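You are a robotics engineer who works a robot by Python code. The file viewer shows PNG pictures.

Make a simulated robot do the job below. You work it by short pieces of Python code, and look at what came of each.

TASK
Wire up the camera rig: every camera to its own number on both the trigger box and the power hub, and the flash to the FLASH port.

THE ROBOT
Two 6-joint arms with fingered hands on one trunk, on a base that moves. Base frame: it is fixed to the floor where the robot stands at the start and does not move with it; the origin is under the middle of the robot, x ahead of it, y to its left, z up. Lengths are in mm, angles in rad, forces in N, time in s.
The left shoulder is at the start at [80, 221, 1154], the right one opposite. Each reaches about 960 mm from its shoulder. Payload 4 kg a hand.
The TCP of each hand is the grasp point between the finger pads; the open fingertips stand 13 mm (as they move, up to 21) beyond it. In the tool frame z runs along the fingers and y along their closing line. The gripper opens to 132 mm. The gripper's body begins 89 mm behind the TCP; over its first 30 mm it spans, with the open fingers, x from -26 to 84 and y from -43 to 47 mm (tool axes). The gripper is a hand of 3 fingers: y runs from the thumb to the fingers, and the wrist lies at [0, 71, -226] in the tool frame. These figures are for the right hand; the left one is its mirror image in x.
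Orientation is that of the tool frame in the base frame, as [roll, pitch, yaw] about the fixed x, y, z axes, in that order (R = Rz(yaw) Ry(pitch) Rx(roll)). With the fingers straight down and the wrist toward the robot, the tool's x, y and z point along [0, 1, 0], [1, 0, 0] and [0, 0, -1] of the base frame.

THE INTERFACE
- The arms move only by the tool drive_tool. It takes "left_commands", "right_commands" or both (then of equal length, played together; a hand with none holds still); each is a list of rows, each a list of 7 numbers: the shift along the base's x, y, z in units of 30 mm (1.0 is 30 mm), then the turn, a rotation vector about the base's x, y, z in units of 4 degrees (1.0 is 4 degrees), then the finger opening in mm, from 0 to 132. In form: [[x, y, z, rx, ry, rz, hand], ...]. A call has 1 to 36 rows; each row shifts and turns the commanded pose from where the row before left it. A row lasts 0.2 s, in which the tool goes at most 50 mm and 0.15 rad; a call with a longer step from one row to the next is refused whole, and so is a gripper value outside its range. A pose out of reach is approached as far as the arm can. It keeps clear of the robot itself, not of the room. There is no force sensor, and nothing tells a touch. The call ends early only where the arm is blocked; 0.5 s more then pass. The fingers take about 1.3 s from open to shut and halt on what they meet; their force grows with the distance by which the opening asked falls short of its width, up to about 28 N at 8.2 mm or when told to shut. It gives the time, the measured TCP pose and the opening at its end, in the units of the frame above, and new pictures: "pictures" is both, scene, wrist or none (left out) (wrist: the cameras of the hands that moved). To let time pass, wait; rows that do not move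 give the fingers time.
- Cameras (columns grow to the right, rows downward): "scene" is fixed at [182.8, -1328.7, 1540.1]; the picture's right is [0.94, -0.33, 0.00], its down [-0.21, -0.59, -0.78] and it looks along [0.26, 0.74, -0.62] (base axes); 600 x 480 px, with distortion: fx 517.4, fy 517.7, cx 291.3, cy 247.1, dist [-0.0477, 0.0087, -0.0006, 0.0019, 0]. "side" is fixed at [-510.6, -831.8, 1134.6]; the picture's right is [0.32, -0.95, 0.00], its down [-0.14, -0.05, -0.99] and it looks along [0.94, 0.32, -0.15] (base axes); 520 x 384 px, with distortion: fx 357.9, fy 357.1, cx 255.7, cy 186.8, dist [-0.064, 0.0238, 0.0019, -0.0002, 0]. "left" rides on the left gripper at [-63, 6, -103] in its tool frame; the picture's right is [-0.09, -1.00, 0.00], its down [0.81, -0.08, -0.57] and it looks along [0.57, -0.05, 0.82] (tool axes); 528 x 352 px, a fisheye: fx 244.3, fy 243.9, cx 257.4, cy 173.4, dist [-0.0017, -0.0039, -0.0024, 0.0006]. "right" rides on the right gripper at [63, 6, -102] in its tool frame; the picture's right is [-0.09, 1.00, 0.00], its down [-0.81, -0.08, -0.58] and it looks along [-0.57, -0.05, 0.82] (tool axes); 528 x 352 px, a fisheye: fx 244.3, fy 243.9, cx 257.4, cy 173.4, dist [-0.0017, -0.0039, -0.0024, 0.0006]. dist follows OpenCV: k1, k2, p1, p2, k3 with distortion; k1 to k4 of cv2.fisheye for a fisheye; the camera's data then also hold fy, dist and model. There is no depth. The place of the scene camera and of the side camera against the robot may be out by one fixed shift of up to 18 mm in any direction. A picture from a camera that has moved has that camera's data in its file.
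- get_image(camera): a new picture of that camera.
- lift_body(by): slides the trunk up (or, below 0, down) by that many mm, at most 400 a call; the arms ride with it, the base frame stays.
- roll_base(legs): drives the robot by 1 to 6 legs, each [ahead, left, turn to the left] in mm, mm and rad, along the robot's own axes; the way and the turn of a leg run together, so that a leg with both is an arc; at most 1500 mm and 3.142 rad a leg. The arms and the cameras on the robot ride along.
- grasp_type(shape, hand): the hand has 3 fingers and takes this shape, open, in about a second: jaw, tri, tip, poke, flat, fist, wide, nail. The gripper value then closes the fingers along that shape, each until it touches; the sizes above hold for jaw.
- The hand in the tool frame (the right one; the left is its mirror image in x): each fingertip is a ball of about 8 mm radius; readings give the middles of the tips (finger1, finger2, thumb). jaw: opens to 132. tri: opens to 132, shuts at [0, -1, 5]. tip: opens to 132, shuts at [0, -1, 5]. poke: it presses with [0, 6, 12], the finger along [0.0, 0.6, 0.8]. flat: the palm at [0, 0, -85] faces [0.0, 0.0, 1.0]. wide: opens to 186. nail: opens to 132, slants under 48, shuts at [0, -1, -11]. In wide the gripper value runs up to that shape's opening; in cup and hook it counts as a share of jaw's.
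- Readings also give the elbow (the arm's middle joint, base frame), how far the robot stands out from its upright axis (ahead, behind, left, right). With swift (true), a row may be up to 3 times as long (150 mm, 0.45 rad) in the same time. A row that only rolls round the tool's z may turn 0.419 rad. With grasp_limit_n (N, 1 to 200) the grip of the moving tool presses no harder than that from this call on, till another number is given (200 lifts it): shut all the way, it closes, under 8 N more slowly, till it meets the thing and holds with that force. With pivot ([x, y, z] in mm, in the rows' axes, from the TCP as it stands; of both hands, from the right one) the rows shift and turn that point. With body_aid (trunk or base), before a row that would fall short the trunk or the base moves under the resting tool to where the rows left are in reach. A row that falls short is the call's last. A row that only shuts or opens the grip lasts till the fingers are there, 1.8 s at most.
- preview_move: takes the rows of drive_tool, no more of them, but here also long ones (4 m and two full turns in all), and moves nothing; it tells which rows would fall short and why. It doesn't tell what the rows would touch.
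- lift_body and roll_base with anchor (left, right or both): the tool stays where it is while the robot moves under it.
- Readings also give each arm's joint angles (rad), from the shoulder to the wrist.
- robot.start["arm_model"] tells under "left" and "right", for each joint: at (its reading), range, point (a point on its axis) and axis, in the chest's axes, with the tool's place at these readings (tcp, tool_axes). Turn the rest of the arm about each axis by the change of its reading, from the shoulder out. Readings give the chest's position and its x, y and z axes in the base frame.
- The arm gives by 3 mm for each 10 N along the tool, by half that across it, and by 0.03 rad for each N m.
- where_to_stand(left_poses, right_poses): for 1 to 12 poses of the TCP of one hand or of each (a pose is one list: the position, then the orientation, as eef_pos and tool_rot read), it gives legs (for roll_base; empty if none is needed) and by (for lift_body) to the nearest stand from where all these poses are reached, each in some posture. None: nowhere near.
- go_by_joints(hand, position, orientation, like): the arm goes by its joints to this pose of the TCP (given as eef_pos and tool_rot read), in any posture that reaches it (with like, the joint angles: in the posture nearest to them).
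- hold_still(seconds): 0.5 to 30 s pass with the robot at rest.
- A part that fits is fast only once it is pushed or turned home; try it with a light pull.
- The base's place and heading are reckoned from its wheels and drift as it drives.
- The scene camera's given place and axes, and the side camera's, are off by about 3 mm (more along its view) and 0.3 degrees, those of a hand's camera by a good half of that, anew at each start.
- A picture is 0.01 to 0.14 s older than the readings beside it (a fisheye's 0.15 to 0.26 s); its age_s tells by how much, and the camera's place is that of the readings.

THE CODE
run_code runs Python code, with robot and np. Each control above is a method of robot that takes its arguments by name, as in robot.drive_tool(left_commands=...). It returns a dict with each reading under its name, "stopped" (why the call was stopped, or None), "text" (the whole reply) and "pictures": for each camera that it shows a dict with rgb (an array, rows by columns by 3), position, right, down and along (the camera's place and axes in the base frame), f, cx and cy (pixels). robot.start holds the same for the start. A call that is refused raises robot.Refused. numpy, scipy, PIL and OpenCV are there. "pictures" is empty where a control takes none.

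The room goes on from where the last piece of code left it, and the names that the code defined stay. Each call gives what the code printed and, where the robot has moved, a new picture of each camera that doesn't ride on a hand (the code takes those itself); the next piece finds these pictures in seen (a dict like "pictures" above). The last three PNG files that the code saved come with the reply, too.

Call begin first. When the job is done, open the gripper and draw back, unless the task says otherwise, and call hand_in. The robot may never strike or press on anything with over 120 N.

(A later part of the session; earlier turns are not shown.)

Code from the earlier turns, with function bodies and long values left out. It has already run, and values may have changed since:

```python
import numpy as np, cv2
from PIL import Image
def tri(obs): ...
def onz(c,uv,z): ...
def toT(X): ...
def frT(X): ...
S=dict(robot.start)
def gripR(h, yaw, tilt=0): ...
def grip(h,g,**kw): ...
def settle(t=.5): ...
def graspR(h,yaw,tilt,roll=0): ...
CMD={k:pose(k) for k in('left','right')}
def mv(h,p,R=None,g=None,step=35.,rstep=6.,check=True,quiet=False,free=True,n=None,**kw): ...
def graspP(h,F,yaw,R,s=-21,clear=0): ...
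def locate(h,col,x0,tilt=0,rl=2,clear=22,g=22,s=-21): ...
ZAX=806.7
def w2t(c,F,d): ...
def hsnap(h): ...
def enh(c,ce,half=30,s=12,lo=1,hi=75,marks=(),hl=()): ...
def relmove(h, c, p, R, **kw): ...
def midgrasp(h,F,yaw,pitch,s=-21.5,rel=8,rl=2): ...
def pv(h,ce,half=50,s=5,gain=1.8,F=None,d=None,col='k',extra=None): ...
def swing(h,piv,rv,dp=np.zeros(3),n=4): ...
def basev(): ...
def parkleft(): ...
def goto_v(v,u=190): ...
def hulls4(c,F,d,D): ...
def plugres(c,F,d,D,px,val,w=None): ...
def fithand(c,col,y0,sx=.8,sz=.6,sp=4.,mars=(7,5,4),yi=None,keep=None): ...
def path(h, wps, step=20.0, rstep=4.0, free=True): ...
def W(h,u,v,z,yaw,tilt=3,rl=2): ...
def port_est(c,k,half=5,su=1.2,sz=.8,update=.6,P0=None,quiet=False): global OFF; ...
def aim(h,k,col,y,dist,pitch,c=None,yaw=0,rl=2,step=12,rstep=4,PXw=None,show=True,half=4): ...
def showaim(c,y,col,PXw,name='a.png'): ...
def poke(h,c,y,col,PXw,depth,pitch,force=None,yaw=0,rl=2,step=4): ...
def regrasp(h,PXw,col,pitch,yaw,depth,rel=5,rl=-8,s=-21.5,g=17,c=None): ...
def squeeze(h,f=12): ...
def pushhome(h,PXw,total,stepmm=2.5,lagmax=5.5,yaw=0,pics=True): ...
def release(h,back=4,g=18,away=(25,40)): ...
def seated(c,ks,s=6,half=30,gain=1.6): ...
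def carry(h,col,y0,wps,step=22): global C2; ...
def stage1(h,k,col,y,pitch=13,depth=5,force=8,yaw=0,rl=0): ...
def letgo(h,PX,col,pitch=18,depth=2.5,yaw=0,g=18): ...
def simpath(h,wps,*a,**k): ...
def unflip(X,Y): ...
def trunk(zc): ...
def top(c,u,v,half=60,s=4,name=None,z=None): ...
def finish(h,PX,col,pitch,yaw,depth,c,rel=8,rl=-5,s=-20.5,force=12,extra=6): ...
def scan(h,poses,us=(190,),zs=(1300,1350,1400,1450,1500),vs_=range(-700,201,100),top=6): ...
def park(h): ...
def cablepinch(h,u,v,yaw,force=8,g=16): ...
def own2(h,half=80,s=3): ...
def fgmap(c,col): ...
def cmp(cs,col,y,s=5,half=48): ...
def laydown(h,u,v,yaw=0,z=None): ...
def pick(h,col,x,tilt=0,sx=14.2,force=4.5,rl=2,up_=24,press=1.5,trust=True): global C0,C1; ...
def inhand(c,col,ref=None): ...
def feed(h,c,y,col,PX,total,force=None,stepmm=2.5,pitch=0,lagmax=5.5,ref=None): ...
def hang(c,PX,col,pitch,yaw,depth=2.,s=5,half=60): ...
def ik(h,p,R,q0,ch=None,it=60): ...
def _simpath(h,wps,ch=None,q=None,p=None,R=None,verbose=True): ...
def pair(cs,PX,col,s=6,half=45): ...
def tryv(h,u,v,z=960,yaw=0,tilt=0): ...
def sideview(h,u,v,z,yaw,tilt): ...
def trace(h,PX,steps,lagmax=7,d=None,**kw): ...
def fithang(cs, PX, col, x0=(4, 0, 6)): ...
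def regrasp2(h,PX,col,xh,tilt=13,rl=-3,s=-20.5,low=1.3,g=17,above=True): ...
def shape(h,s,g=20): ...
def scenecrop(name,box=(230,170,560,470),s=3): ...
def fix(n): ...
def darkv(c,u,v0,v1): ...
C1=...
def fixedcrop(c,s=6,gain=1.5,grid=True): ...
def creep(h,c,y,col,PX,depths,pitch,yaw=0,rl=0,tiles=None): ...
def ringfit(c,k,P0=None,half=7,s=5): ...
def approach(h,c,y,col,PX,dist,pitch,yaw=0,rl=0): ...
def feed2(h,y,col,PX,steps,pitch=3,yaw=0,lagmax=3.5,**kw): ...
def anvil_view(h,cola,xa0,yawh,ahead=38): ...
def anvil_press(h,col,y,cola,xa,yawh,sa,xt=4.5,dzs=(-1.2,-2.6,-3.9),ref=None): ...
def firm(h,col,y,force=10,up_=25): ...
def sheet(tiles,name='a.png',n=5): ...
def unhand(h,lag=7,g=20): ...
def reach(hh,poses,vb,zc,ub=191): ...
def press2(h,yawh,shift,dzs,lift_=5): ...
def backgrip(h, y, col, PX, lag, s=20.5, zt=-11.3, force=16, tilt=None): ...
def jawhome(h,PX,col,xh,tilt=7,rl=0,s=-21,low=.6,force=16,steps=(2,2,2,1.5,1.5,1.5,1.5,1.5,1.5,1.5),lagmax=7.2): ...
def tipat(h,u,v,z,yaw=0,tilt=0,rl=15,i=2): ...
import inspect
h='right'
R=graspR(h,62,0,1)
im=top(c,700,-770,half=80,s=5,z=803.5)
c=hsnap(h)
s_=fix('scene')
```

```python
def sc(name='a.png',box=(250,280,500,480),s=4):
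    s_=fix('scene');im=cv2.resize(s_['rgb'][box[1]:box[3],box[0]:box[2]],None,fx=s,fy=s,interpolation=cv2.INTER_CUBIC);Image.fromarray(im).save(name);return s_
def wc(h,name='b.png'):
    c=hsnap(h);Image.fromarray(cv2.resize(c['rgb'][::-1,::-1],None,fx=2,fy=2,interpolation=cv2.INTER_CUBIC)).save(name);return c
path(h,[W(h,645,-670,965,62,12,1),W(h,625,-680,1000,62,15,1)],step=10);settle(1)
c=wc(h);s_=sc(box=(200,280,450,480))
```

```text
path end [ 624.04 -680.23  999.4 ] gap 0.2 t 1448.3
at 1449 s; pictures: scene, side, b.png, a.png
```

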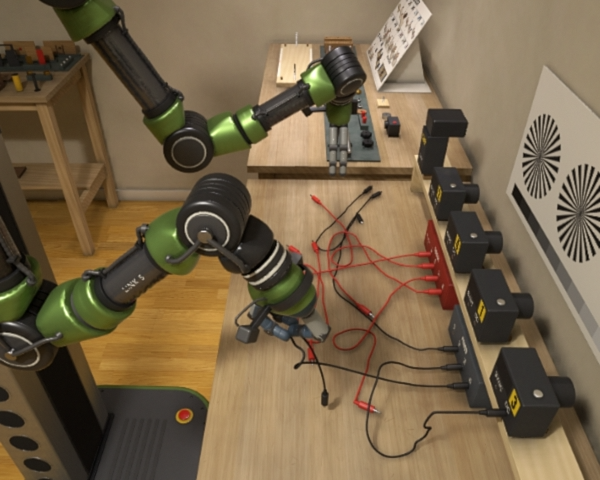

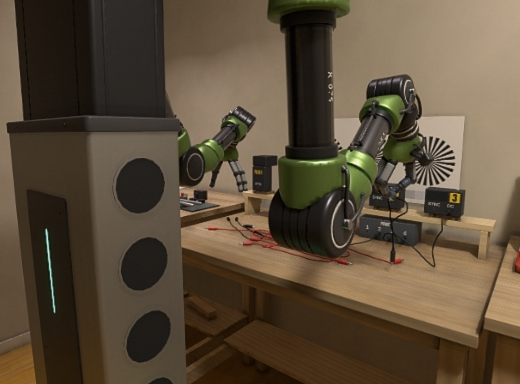

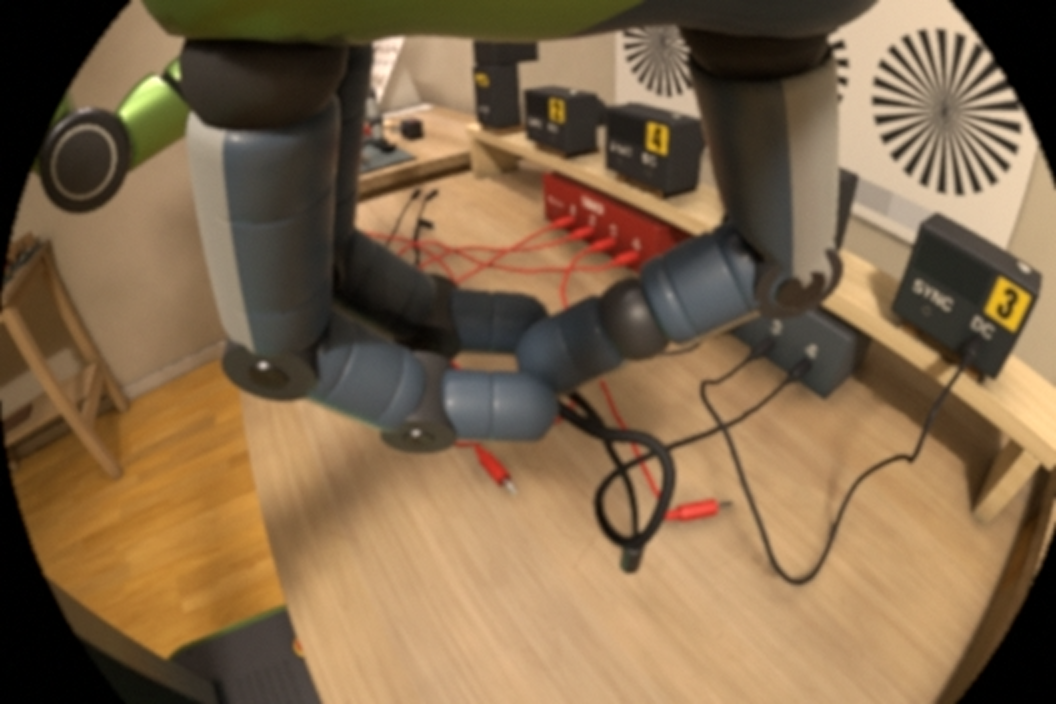

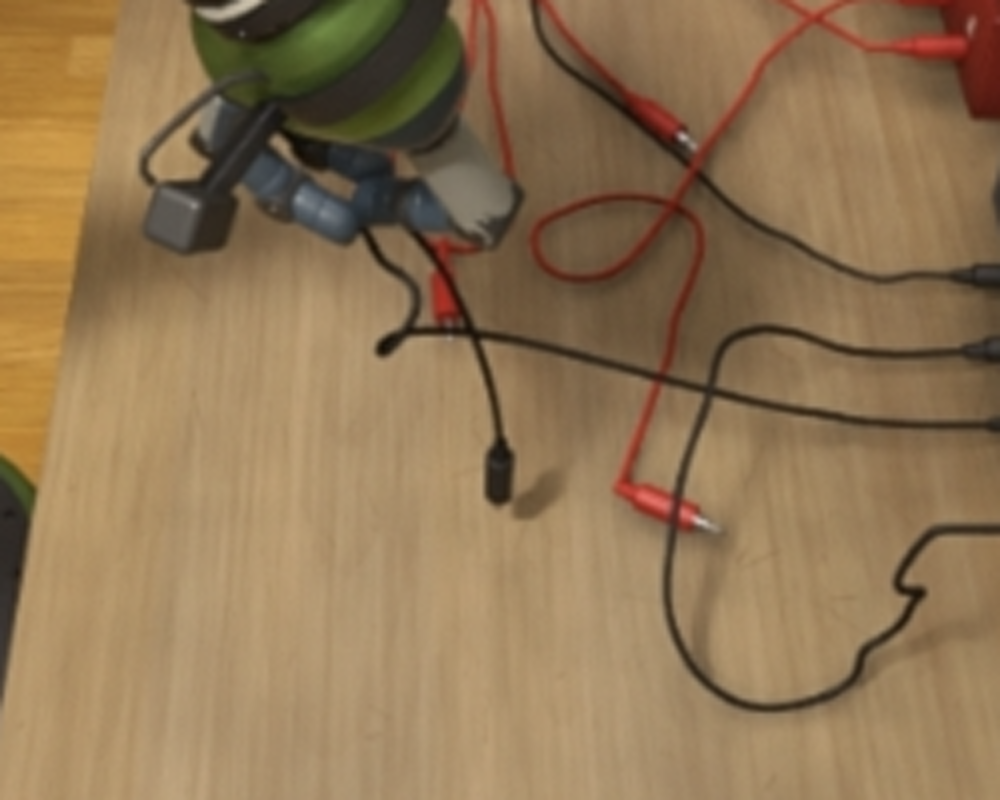

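```python
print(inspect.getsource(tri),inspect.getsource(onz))
def uf(x,y): return (527-(x-.5)/2,351-(y-.5)/2)
print(tri([(s_,(200+498/4,280+478/4)),(c,uf(630,558))]))
```

```text
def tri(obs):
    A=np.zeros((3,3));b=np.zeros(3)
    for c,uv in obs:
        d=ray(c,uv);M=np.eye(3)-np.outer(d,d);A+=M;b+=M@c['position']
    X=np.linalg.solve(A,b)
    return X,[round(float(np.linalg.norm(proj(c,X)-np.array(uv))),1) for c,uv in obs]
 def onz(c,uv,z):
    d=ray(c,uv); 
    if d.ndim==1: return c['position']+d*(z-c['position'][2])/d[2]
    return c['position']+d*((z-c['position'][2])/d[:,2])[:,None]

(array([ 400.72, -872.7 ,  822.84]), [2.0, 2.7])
at 1449 s; pictures: none, as the robot has not moved
```

```python
X=toT(np.array([400.72,-872.7,822.84]));print(X)
off=X-toT(CMD[h][0]);print(off)
p=np.array([655,-680,0])-off;print(p)
wps=[W(h,p[0],p[1],995,62,15,1),W(h,p[0]-15,p[1]-15,980,62,15,1),W(h,p[0]-45,p[1]-45,945,62,12,1),W(h,p[0]-75,p[1]-75,900,60,8,1)]
print(simpath(h,wps,verbose=False)[1:])
path(h,wps,step=10);settle(.5)
c=wc(h);s_=sc(box=(200,280,450,480))
```

```text
[ 682.15 -675.91  822.84]
[  57.44    4.16 -176.98]
[ 597.56 -684.16  176.98]
(np.float64(0.1447480151489522), np.float64(1.082218436040893e-05))
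path end [ 525.46 -757.34  900.7 ] gap 0.2 t 1453.8
at 1455 s; pictures: scene, side, b.png, a.png
```

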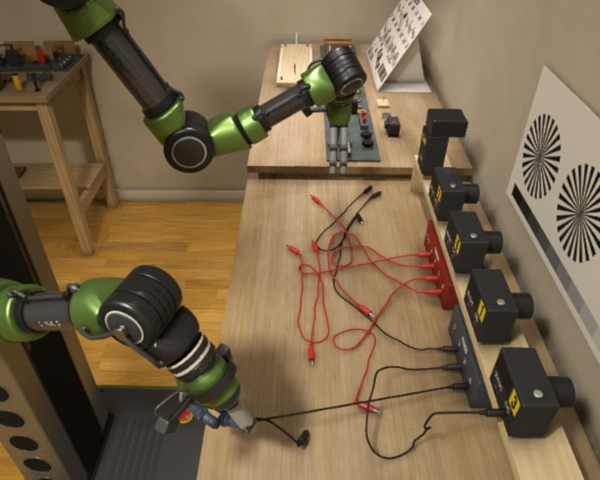

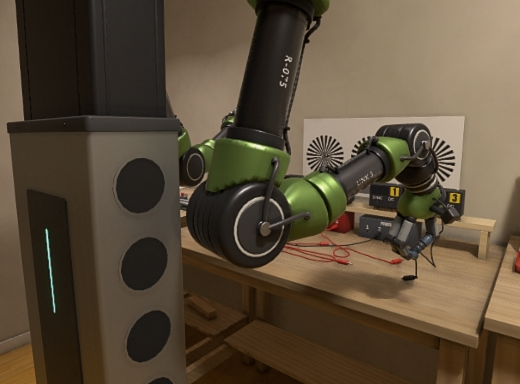

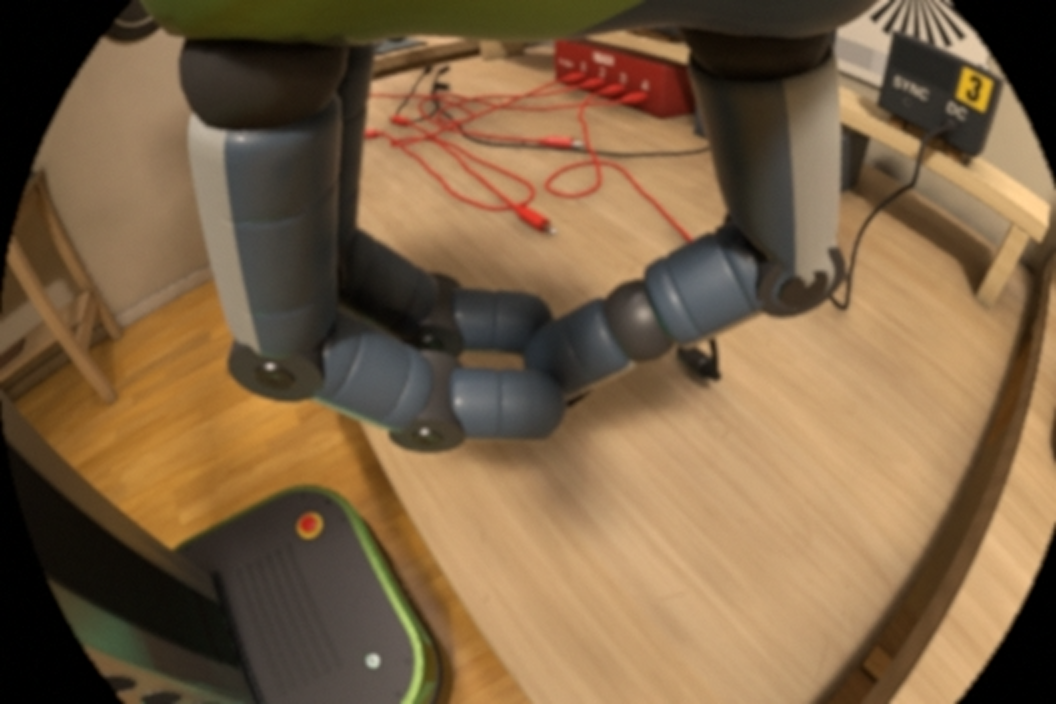

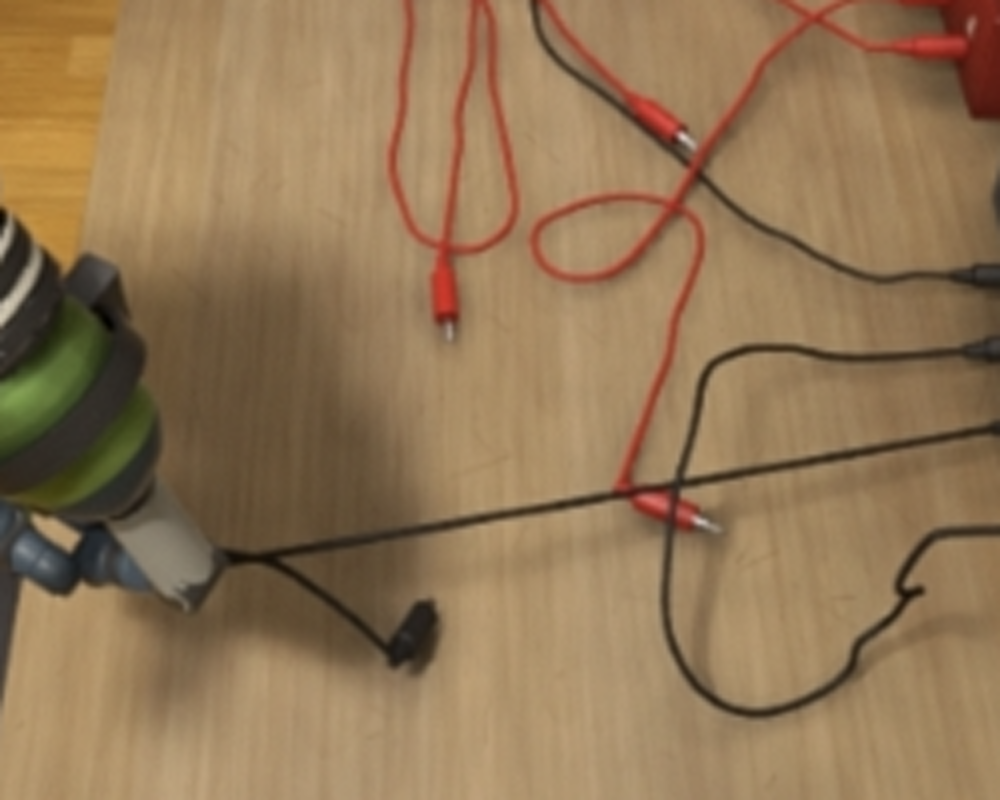

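```python
s0=s_
path(h,[W(h,560,-765,885,60,6,1),W(h,575,-775,860,60,3,1)],step=10);settle(.5)
c=wc(h);s_=sc(box=(200,280,500,480))
```

```text
path end [ 573.52 -775.5   862.5 ] gap 0.2 t 1459.1
at 1460 s; pictures: scene, side, b.png, a.png
```

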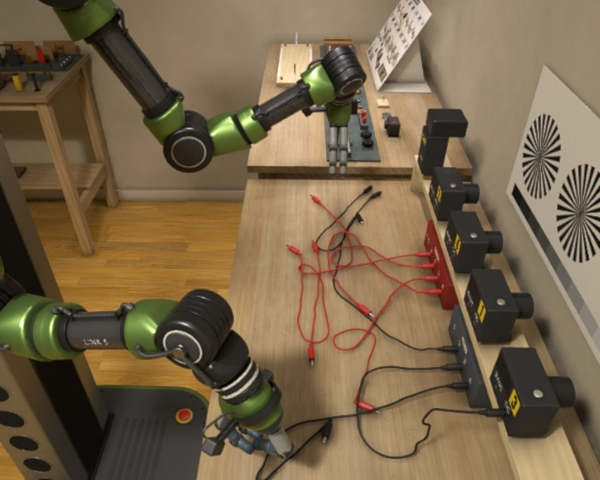

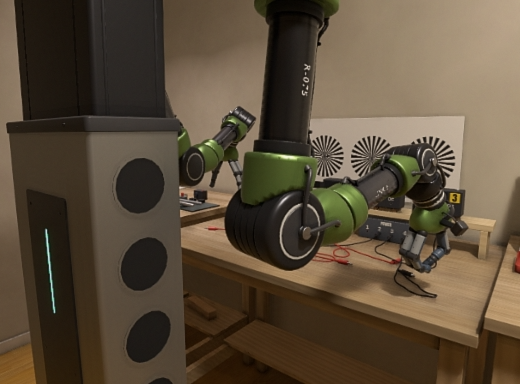

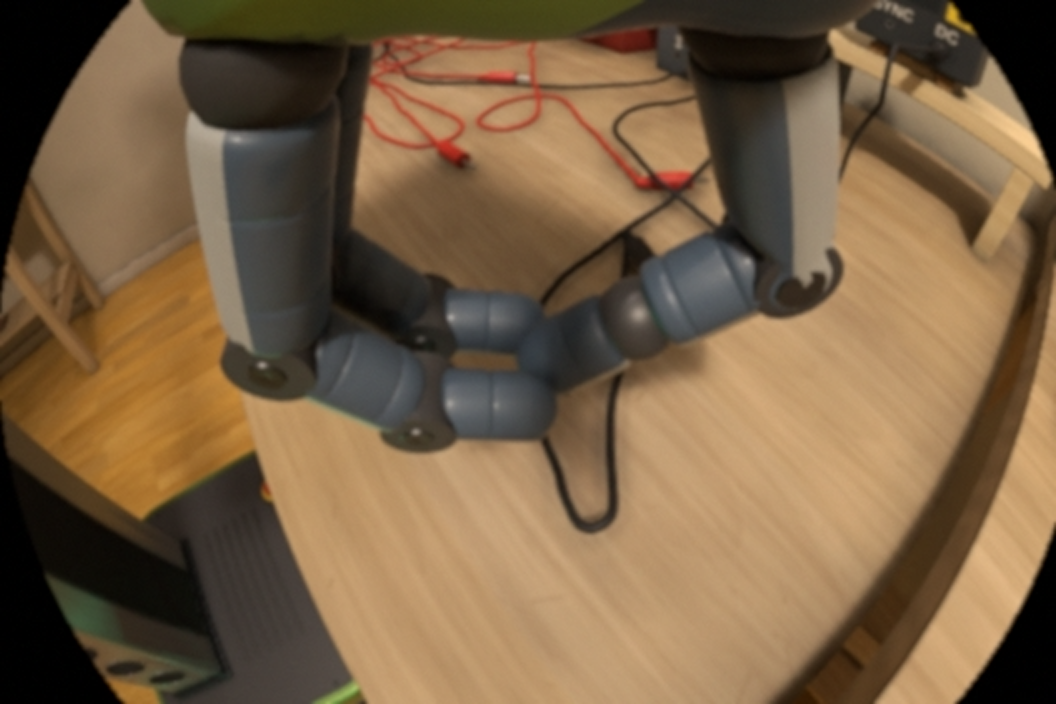

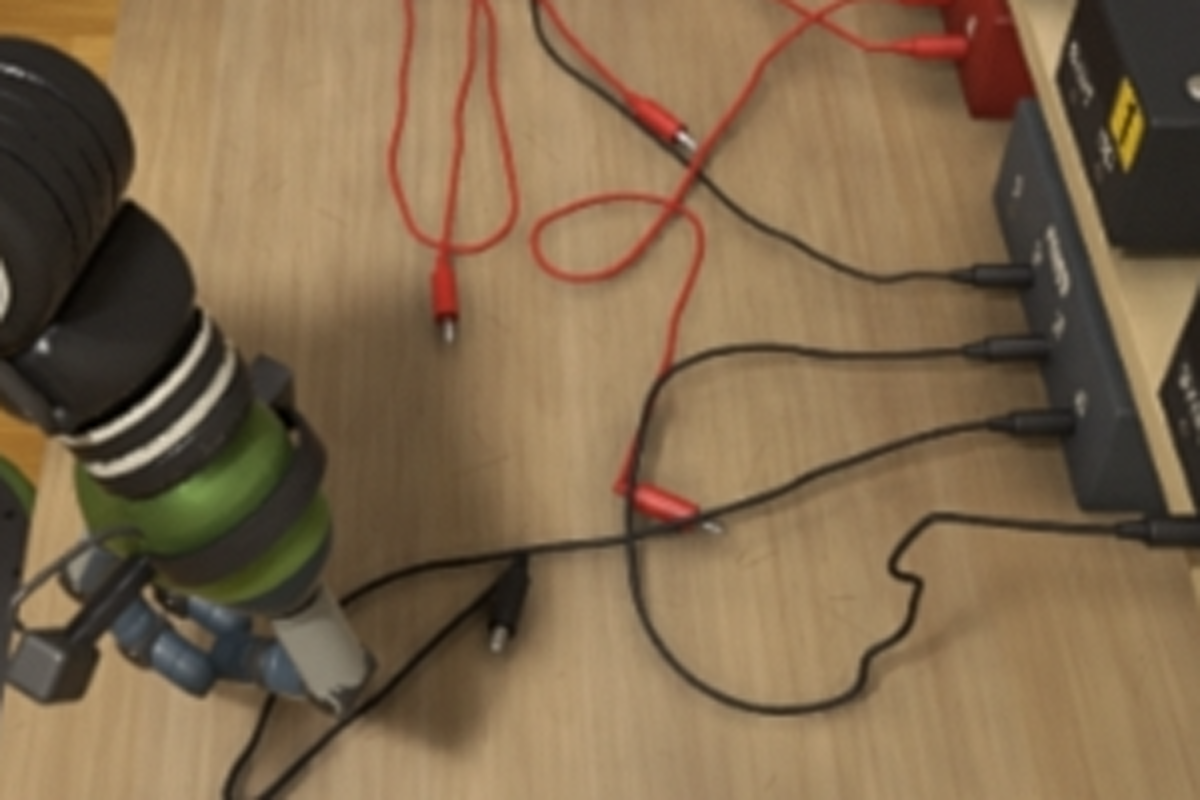

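```python
grip(h,40,grasp_limit_n=200)
mv(h,frT([600,-760,900]),gripR(h,40,0),quiet=True)
mv(h,frT([680,-700,910]),gripR(h,0,0),g=132,quiet=True);settle(1);c=hsnap(h)
top(c,730,-720,half=150,s=3,name='a.png');c=wc(h)
```

```text
at 1467 s; pictures: scene, side, a.png, b.png
```

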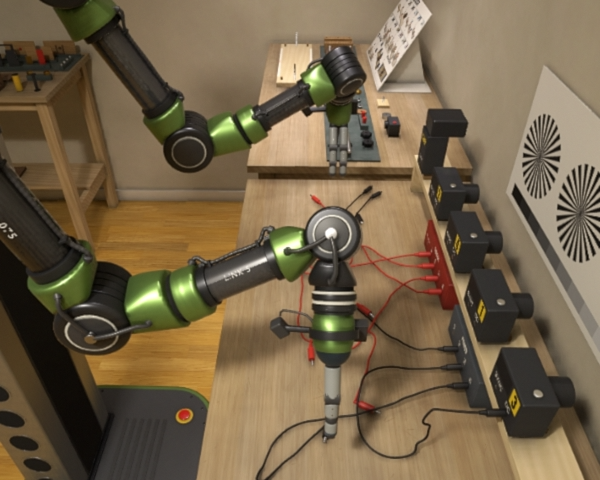

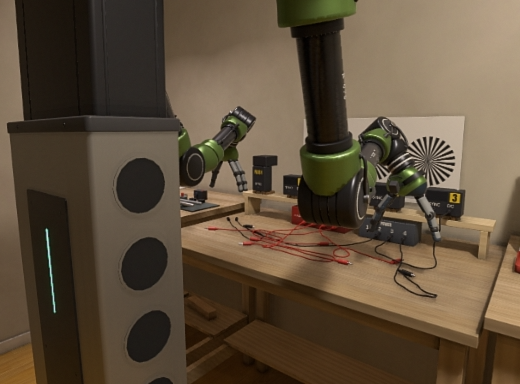

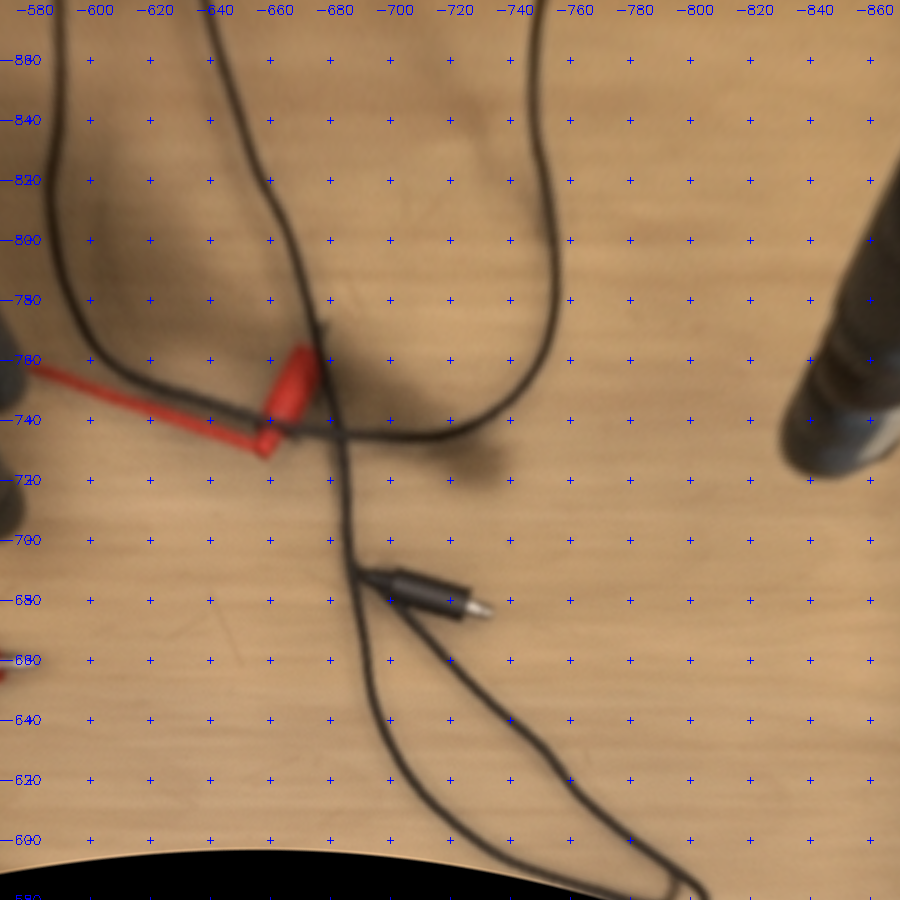

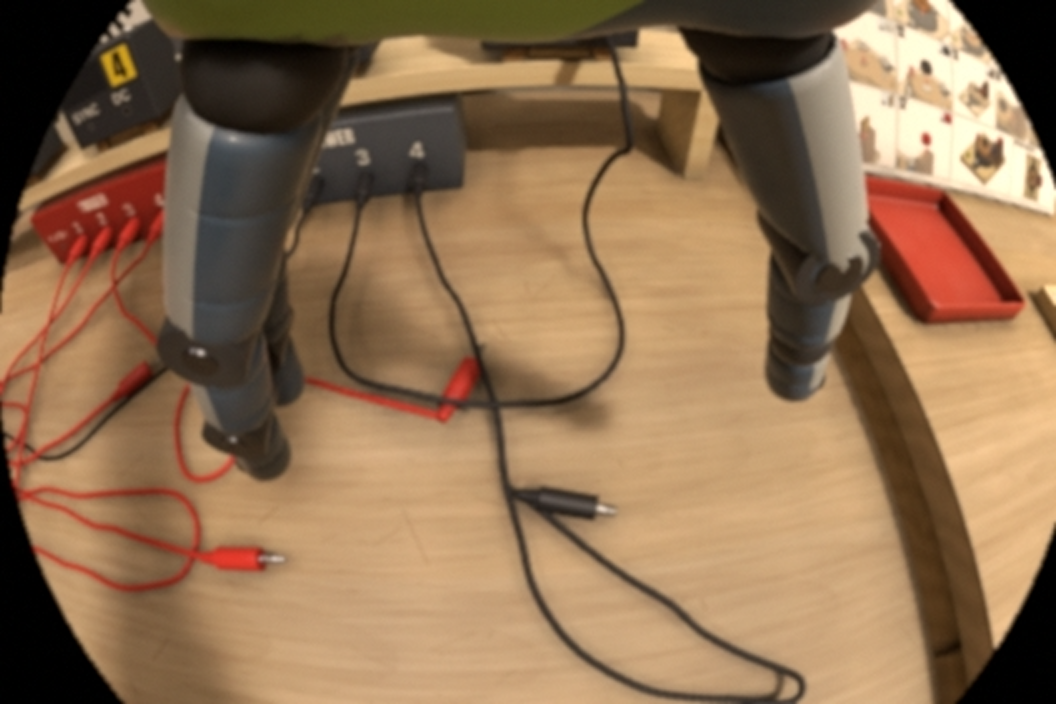

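```python
cablepinch(h,629,-753,42,force=6,g=12)
path(h,[W(h,635,-750,835,42,0,1),W(h,640,-760,880,35,3,1)],step=12);settle(.5)
c=wc(h);s_=sc(box=(200,280,500,480))
```

```text
right at [ 629.77 -753.18  798.4 ] err [ 1.35 -0.83  0.21] [-0.15  0.09  0.01] gap 13.0 t 1471.0
path end [ 639.8  -759.98  881.  ] gap 0.1 t 1474.6
at 1475 s; pictures: scene, side, b.png, a.png
```

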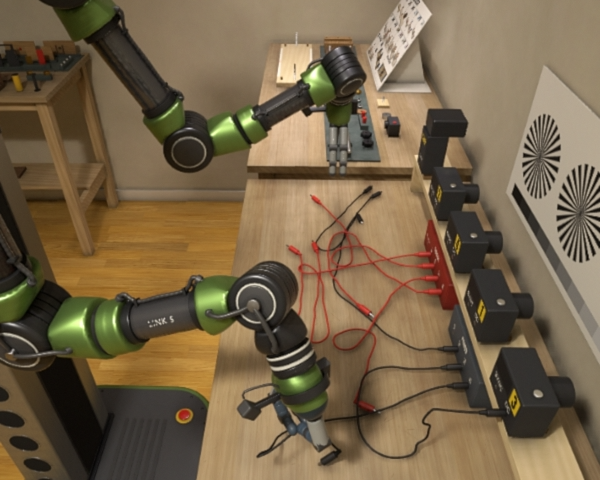

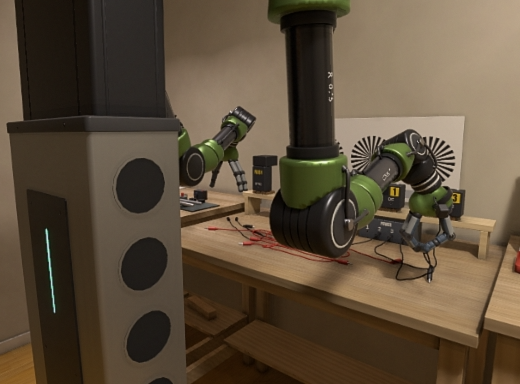

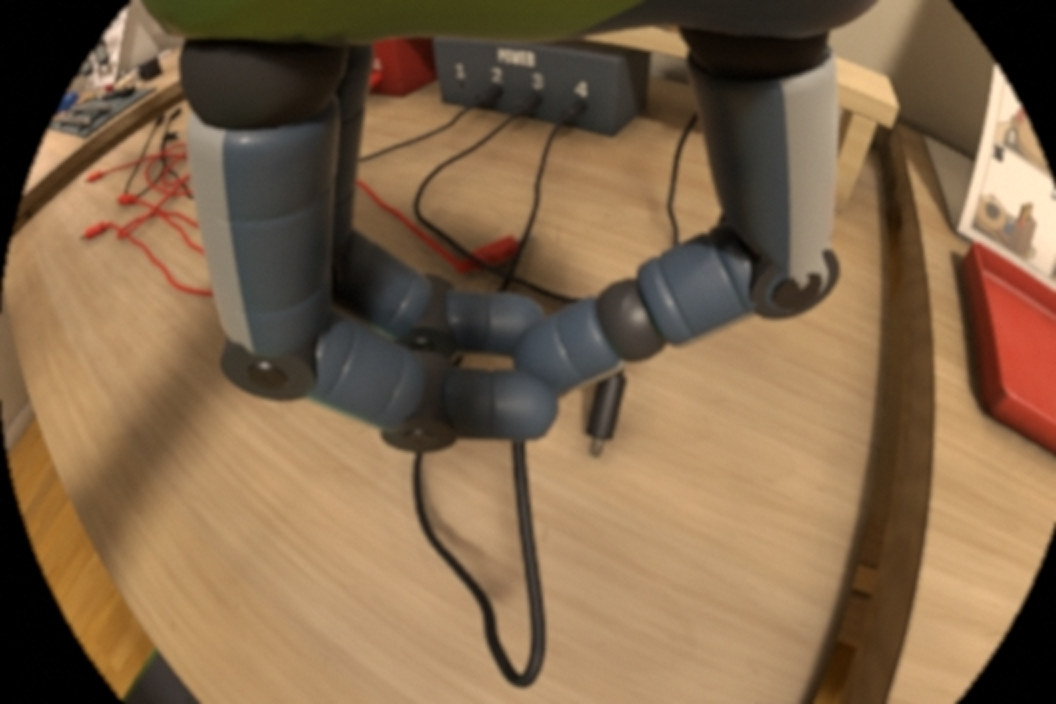

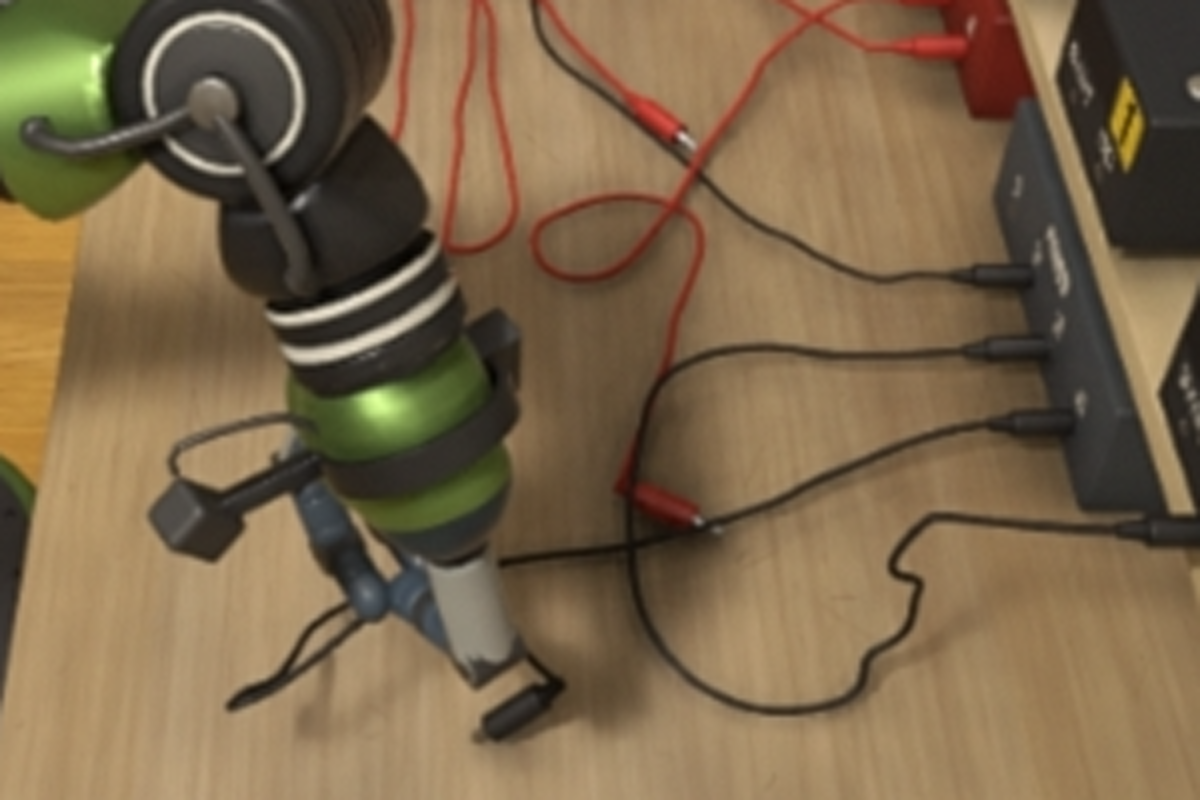

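```python
path(h,[W(h,640,-765,910,35,3,1),W(h,640,-775,910,25,3,1)],step=12);settle(1)
c=hsnap(h);s_=fix('scene');t0=cv2.resize(s_['rgb'][360:480,230:410],None,fx=3,fy=3,interpolation=cv2.INTER_CUBIC)
path(h,[W(h,640,-775,890,25,3,1),W(h,625,-778,875,25,3,1),W(h,595,-783,850,25,2,1),W(h,570,-788,822,25,0,1)],step=8);settle(.5)
c=wc(h);s_=fix('scene');t1=cv2.resize(s_['rgb'][360:480,230:410],None,fx=3,fy=3,interpolation=cv2.INTER_CUBIC)
sheet([t0,t1])
```

```text
path end [ 639.29 -774.81  910.3 ] gap 0.1 t 1476.8
path end [ 570.42 -787.99  821.7 ] gap 0.1 t 1481.7
at 1482 s; pictures: scene, side, b.png, a.png
```

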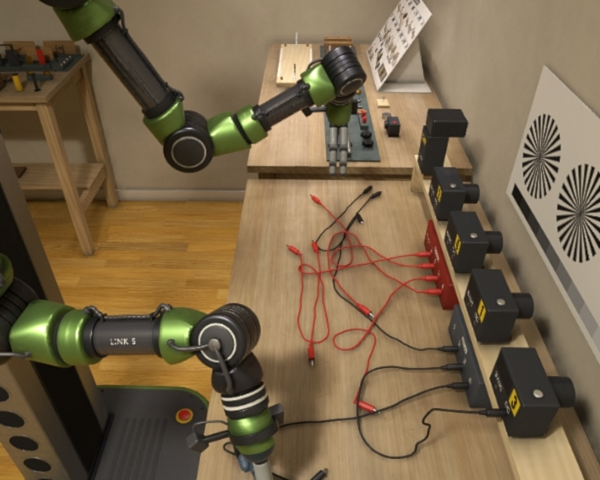

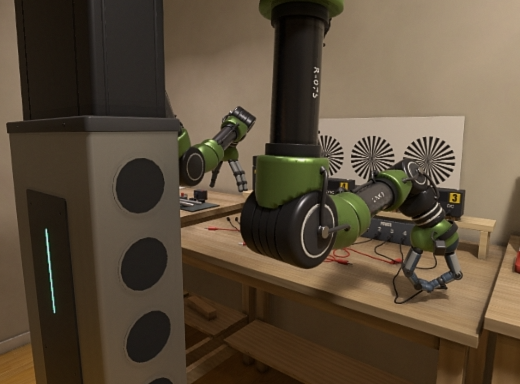

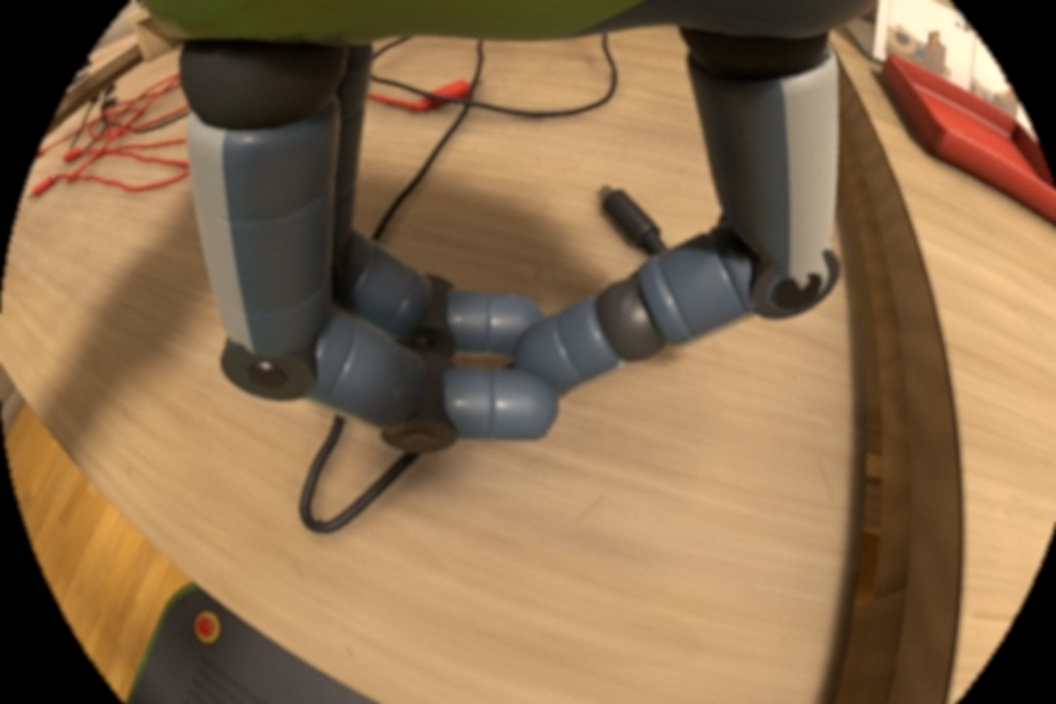

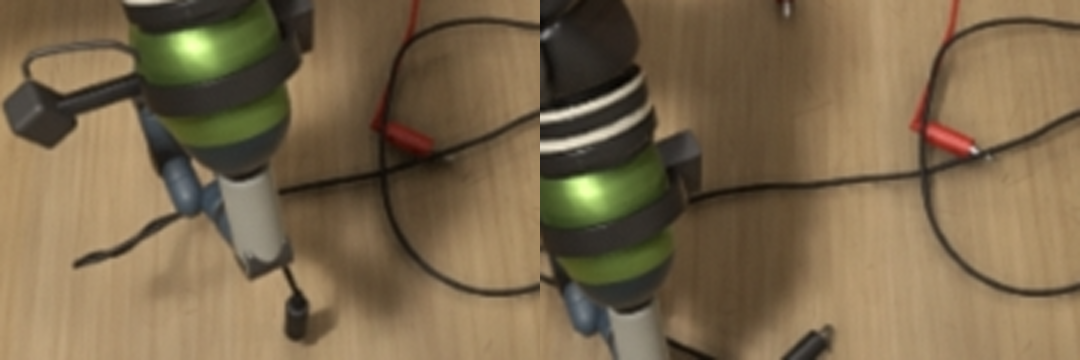

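```python
path(h,[W(h,555,-772,806,25,0,1)],step=8)
grip(h,24,grasp_limit_n=200)
mv(h,frT([570,-772,850]),quiet=True)
mv(h,frT([640,-770,880]),gripR(h,20,0),g=100,quiet=True);settle(3);c=hsnap(h)
top(c,680,-760,half=120,s=3.5,name='a.png')
```

```text
path end [ 556.08 -773.72  806.5 ] gap 0.1 t 1483.4
at 1490 s; pictures: scene, side, a.png
```

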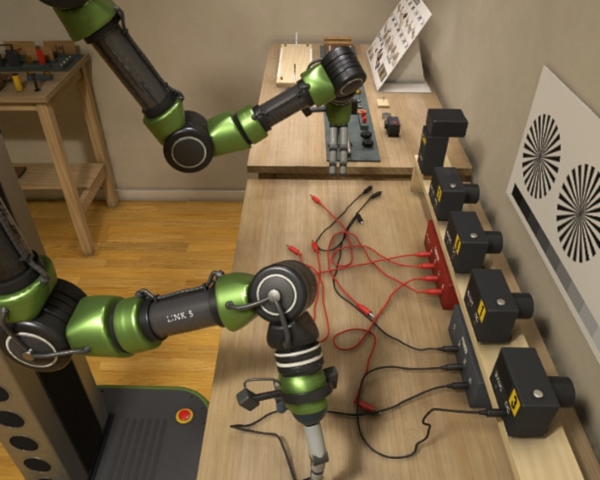

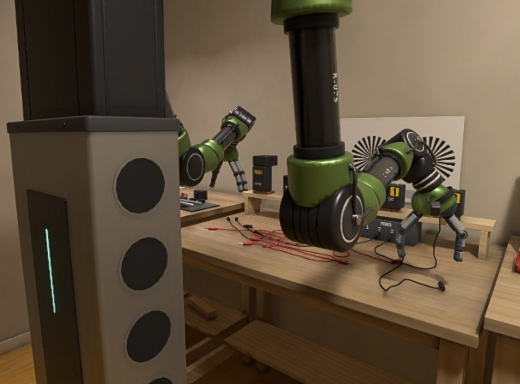

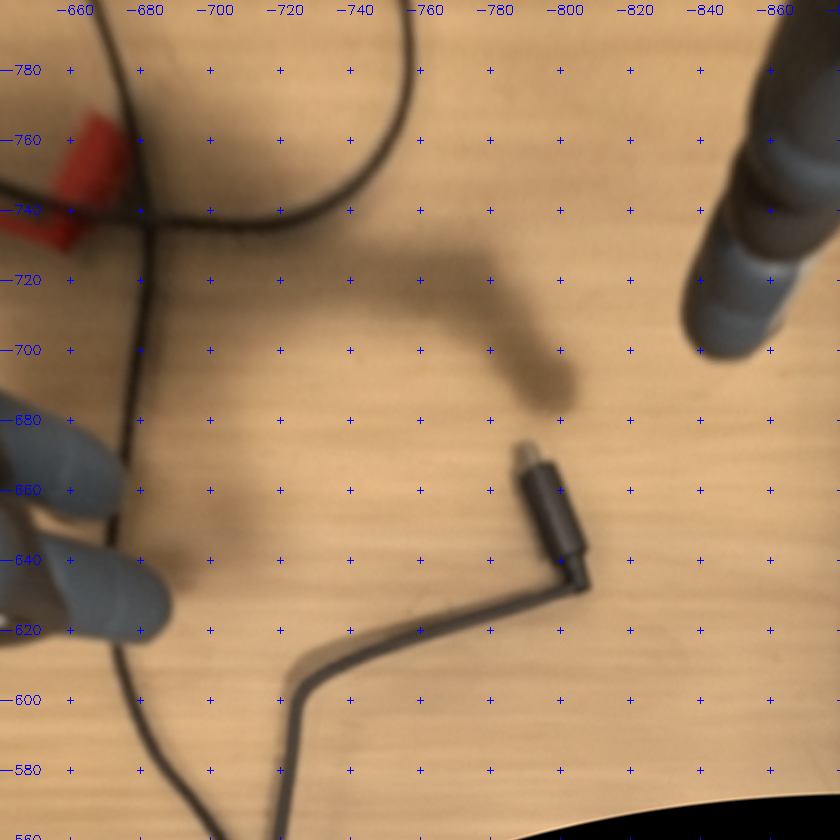

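```python
settle(4)
x,t=locate(h,'k',[665,-793,20],g=18,s=-15,clear=16)
c=hsnap(h);sheet([t,cv2.resize(top(c,650,-790,half=45,s=4),(360,360))])
```

```text
plug [ 665.4  -797.3   806.7    20.04   -0.01] 0.53
at 1498 s; pictures: scene, side, a.png
```

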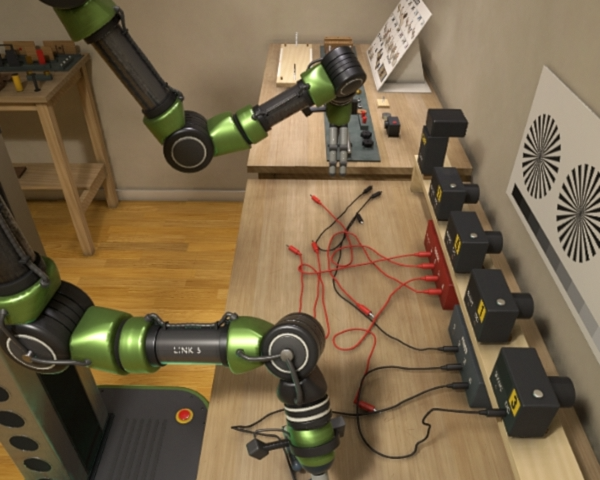

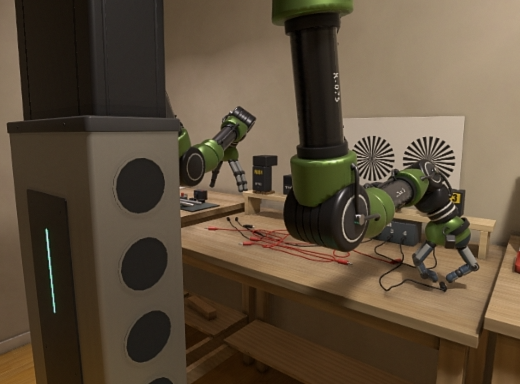

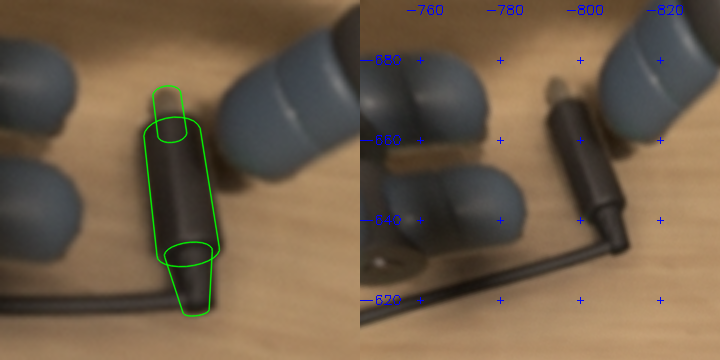

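```python
x,t=locate(h,'k',[x[0],x[1],x[3]],g=18,s=-15,clear=16)
y=pick(h,'k',x,sx=13.7)
```

```text
plug [ 665.73 -796.64  806.71   19.69   -0.  ] 0.52
right at [ 650.32 -801.33  799.  ] err [-1.68 -0.88  2.62] [ 0.01 -0.24  0.07] gap 17.5 t 1500.7
[[11.2, 16.3, -10.6], [-11.6, 16.7, -11.2], [0.1, -17.7, -13.6]]
before closing [-15.03  -0.91  -7.74   0.69   0.36] 0.60
in hand [-13.73   0.38  -8.36   1.94   0.94] 0.54 7.8
at 1503 s; pictures: scene, side, a.png
```

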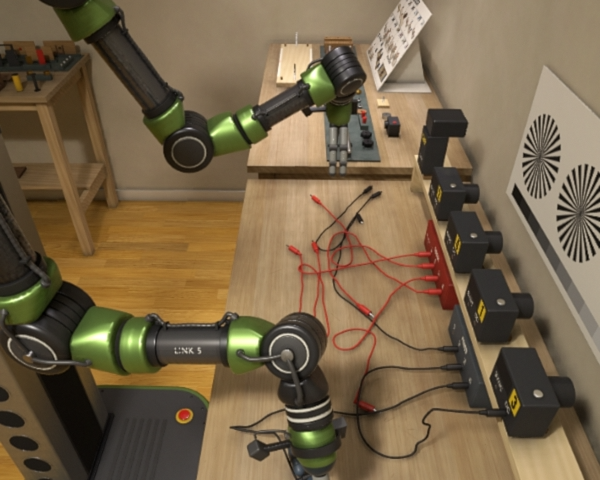

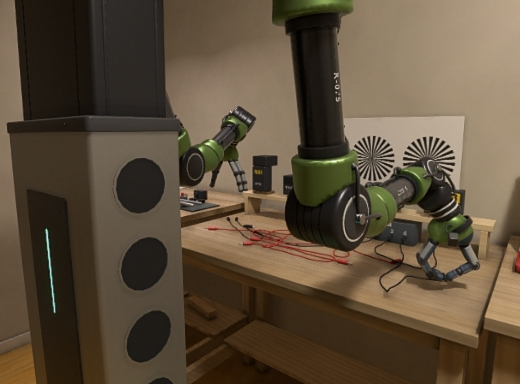

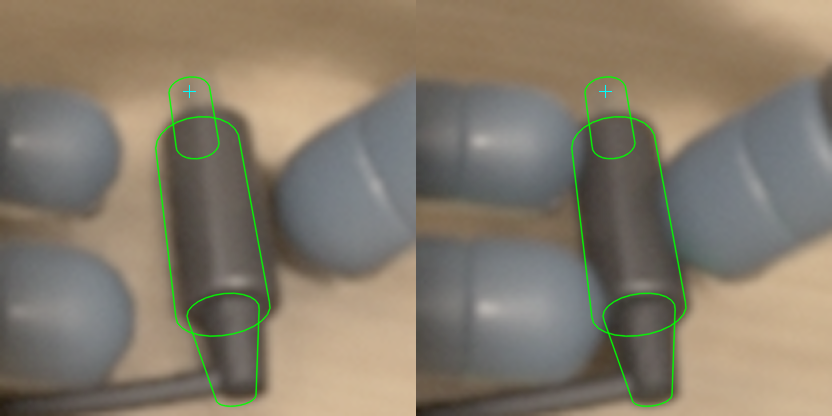

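```python
REF=(C1,y)
path(h,[W(h,655,-780,850,18,0,1),W(h,680,-620,850,10,0,1)],step=14)
xa,t,c=anvil_view(h,'r',[658,-568,-90],10)
sheet([t,cv2.resize(fixedcrop(c,s=4),(360,480))])
```

```text
path end [ 679.9 -621.1  849.3] gap 7.8 t 1507.0
anvil [ 657.62 -569.94  807.13  -87.33   -0.13] 0.60 gap 7.8
at 1509 s; pictures: scene, side, a.png
```

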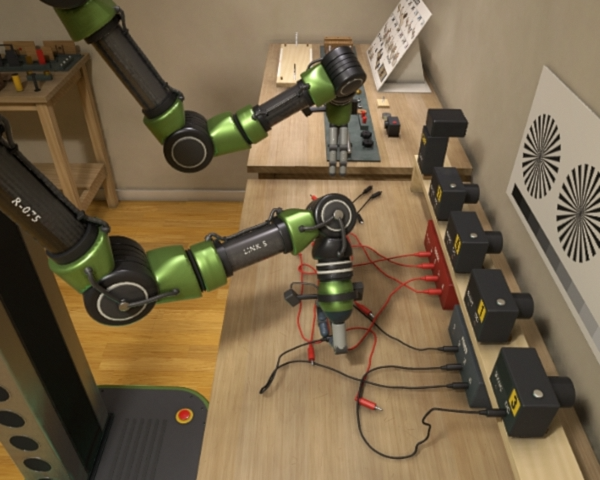

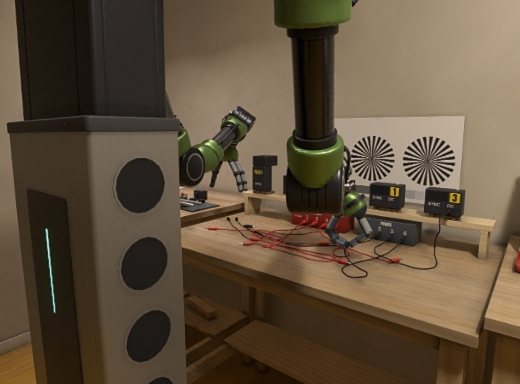

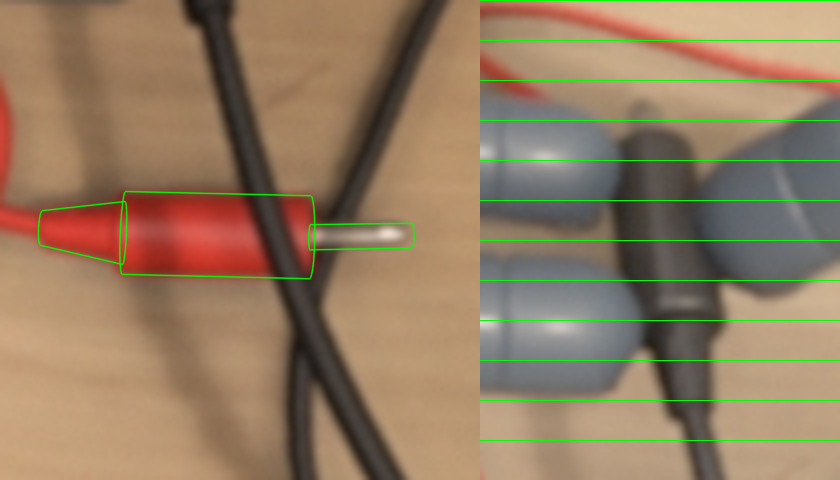

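```python
yawh=xa[3]+98
tiles=anvil_press(h,'k',y,'r',xa,yawh,-3.5,xt=2.5,ref=c)
sheet(tiles)
```

```text
path end [ 659.75 -567.78  811.1 ] gap 7.8 t 1511.0
  hover err [-0.31 -1.29 -1.28]
   -1.2 [0.79 0.62 0.92] 7.2
   -2.6 [0.84 1.07 0.72] 7.2
   -3.9 [1.03 0.28 0.42] 7.4
at 1515 s; pictures: scene, side, a.png
```

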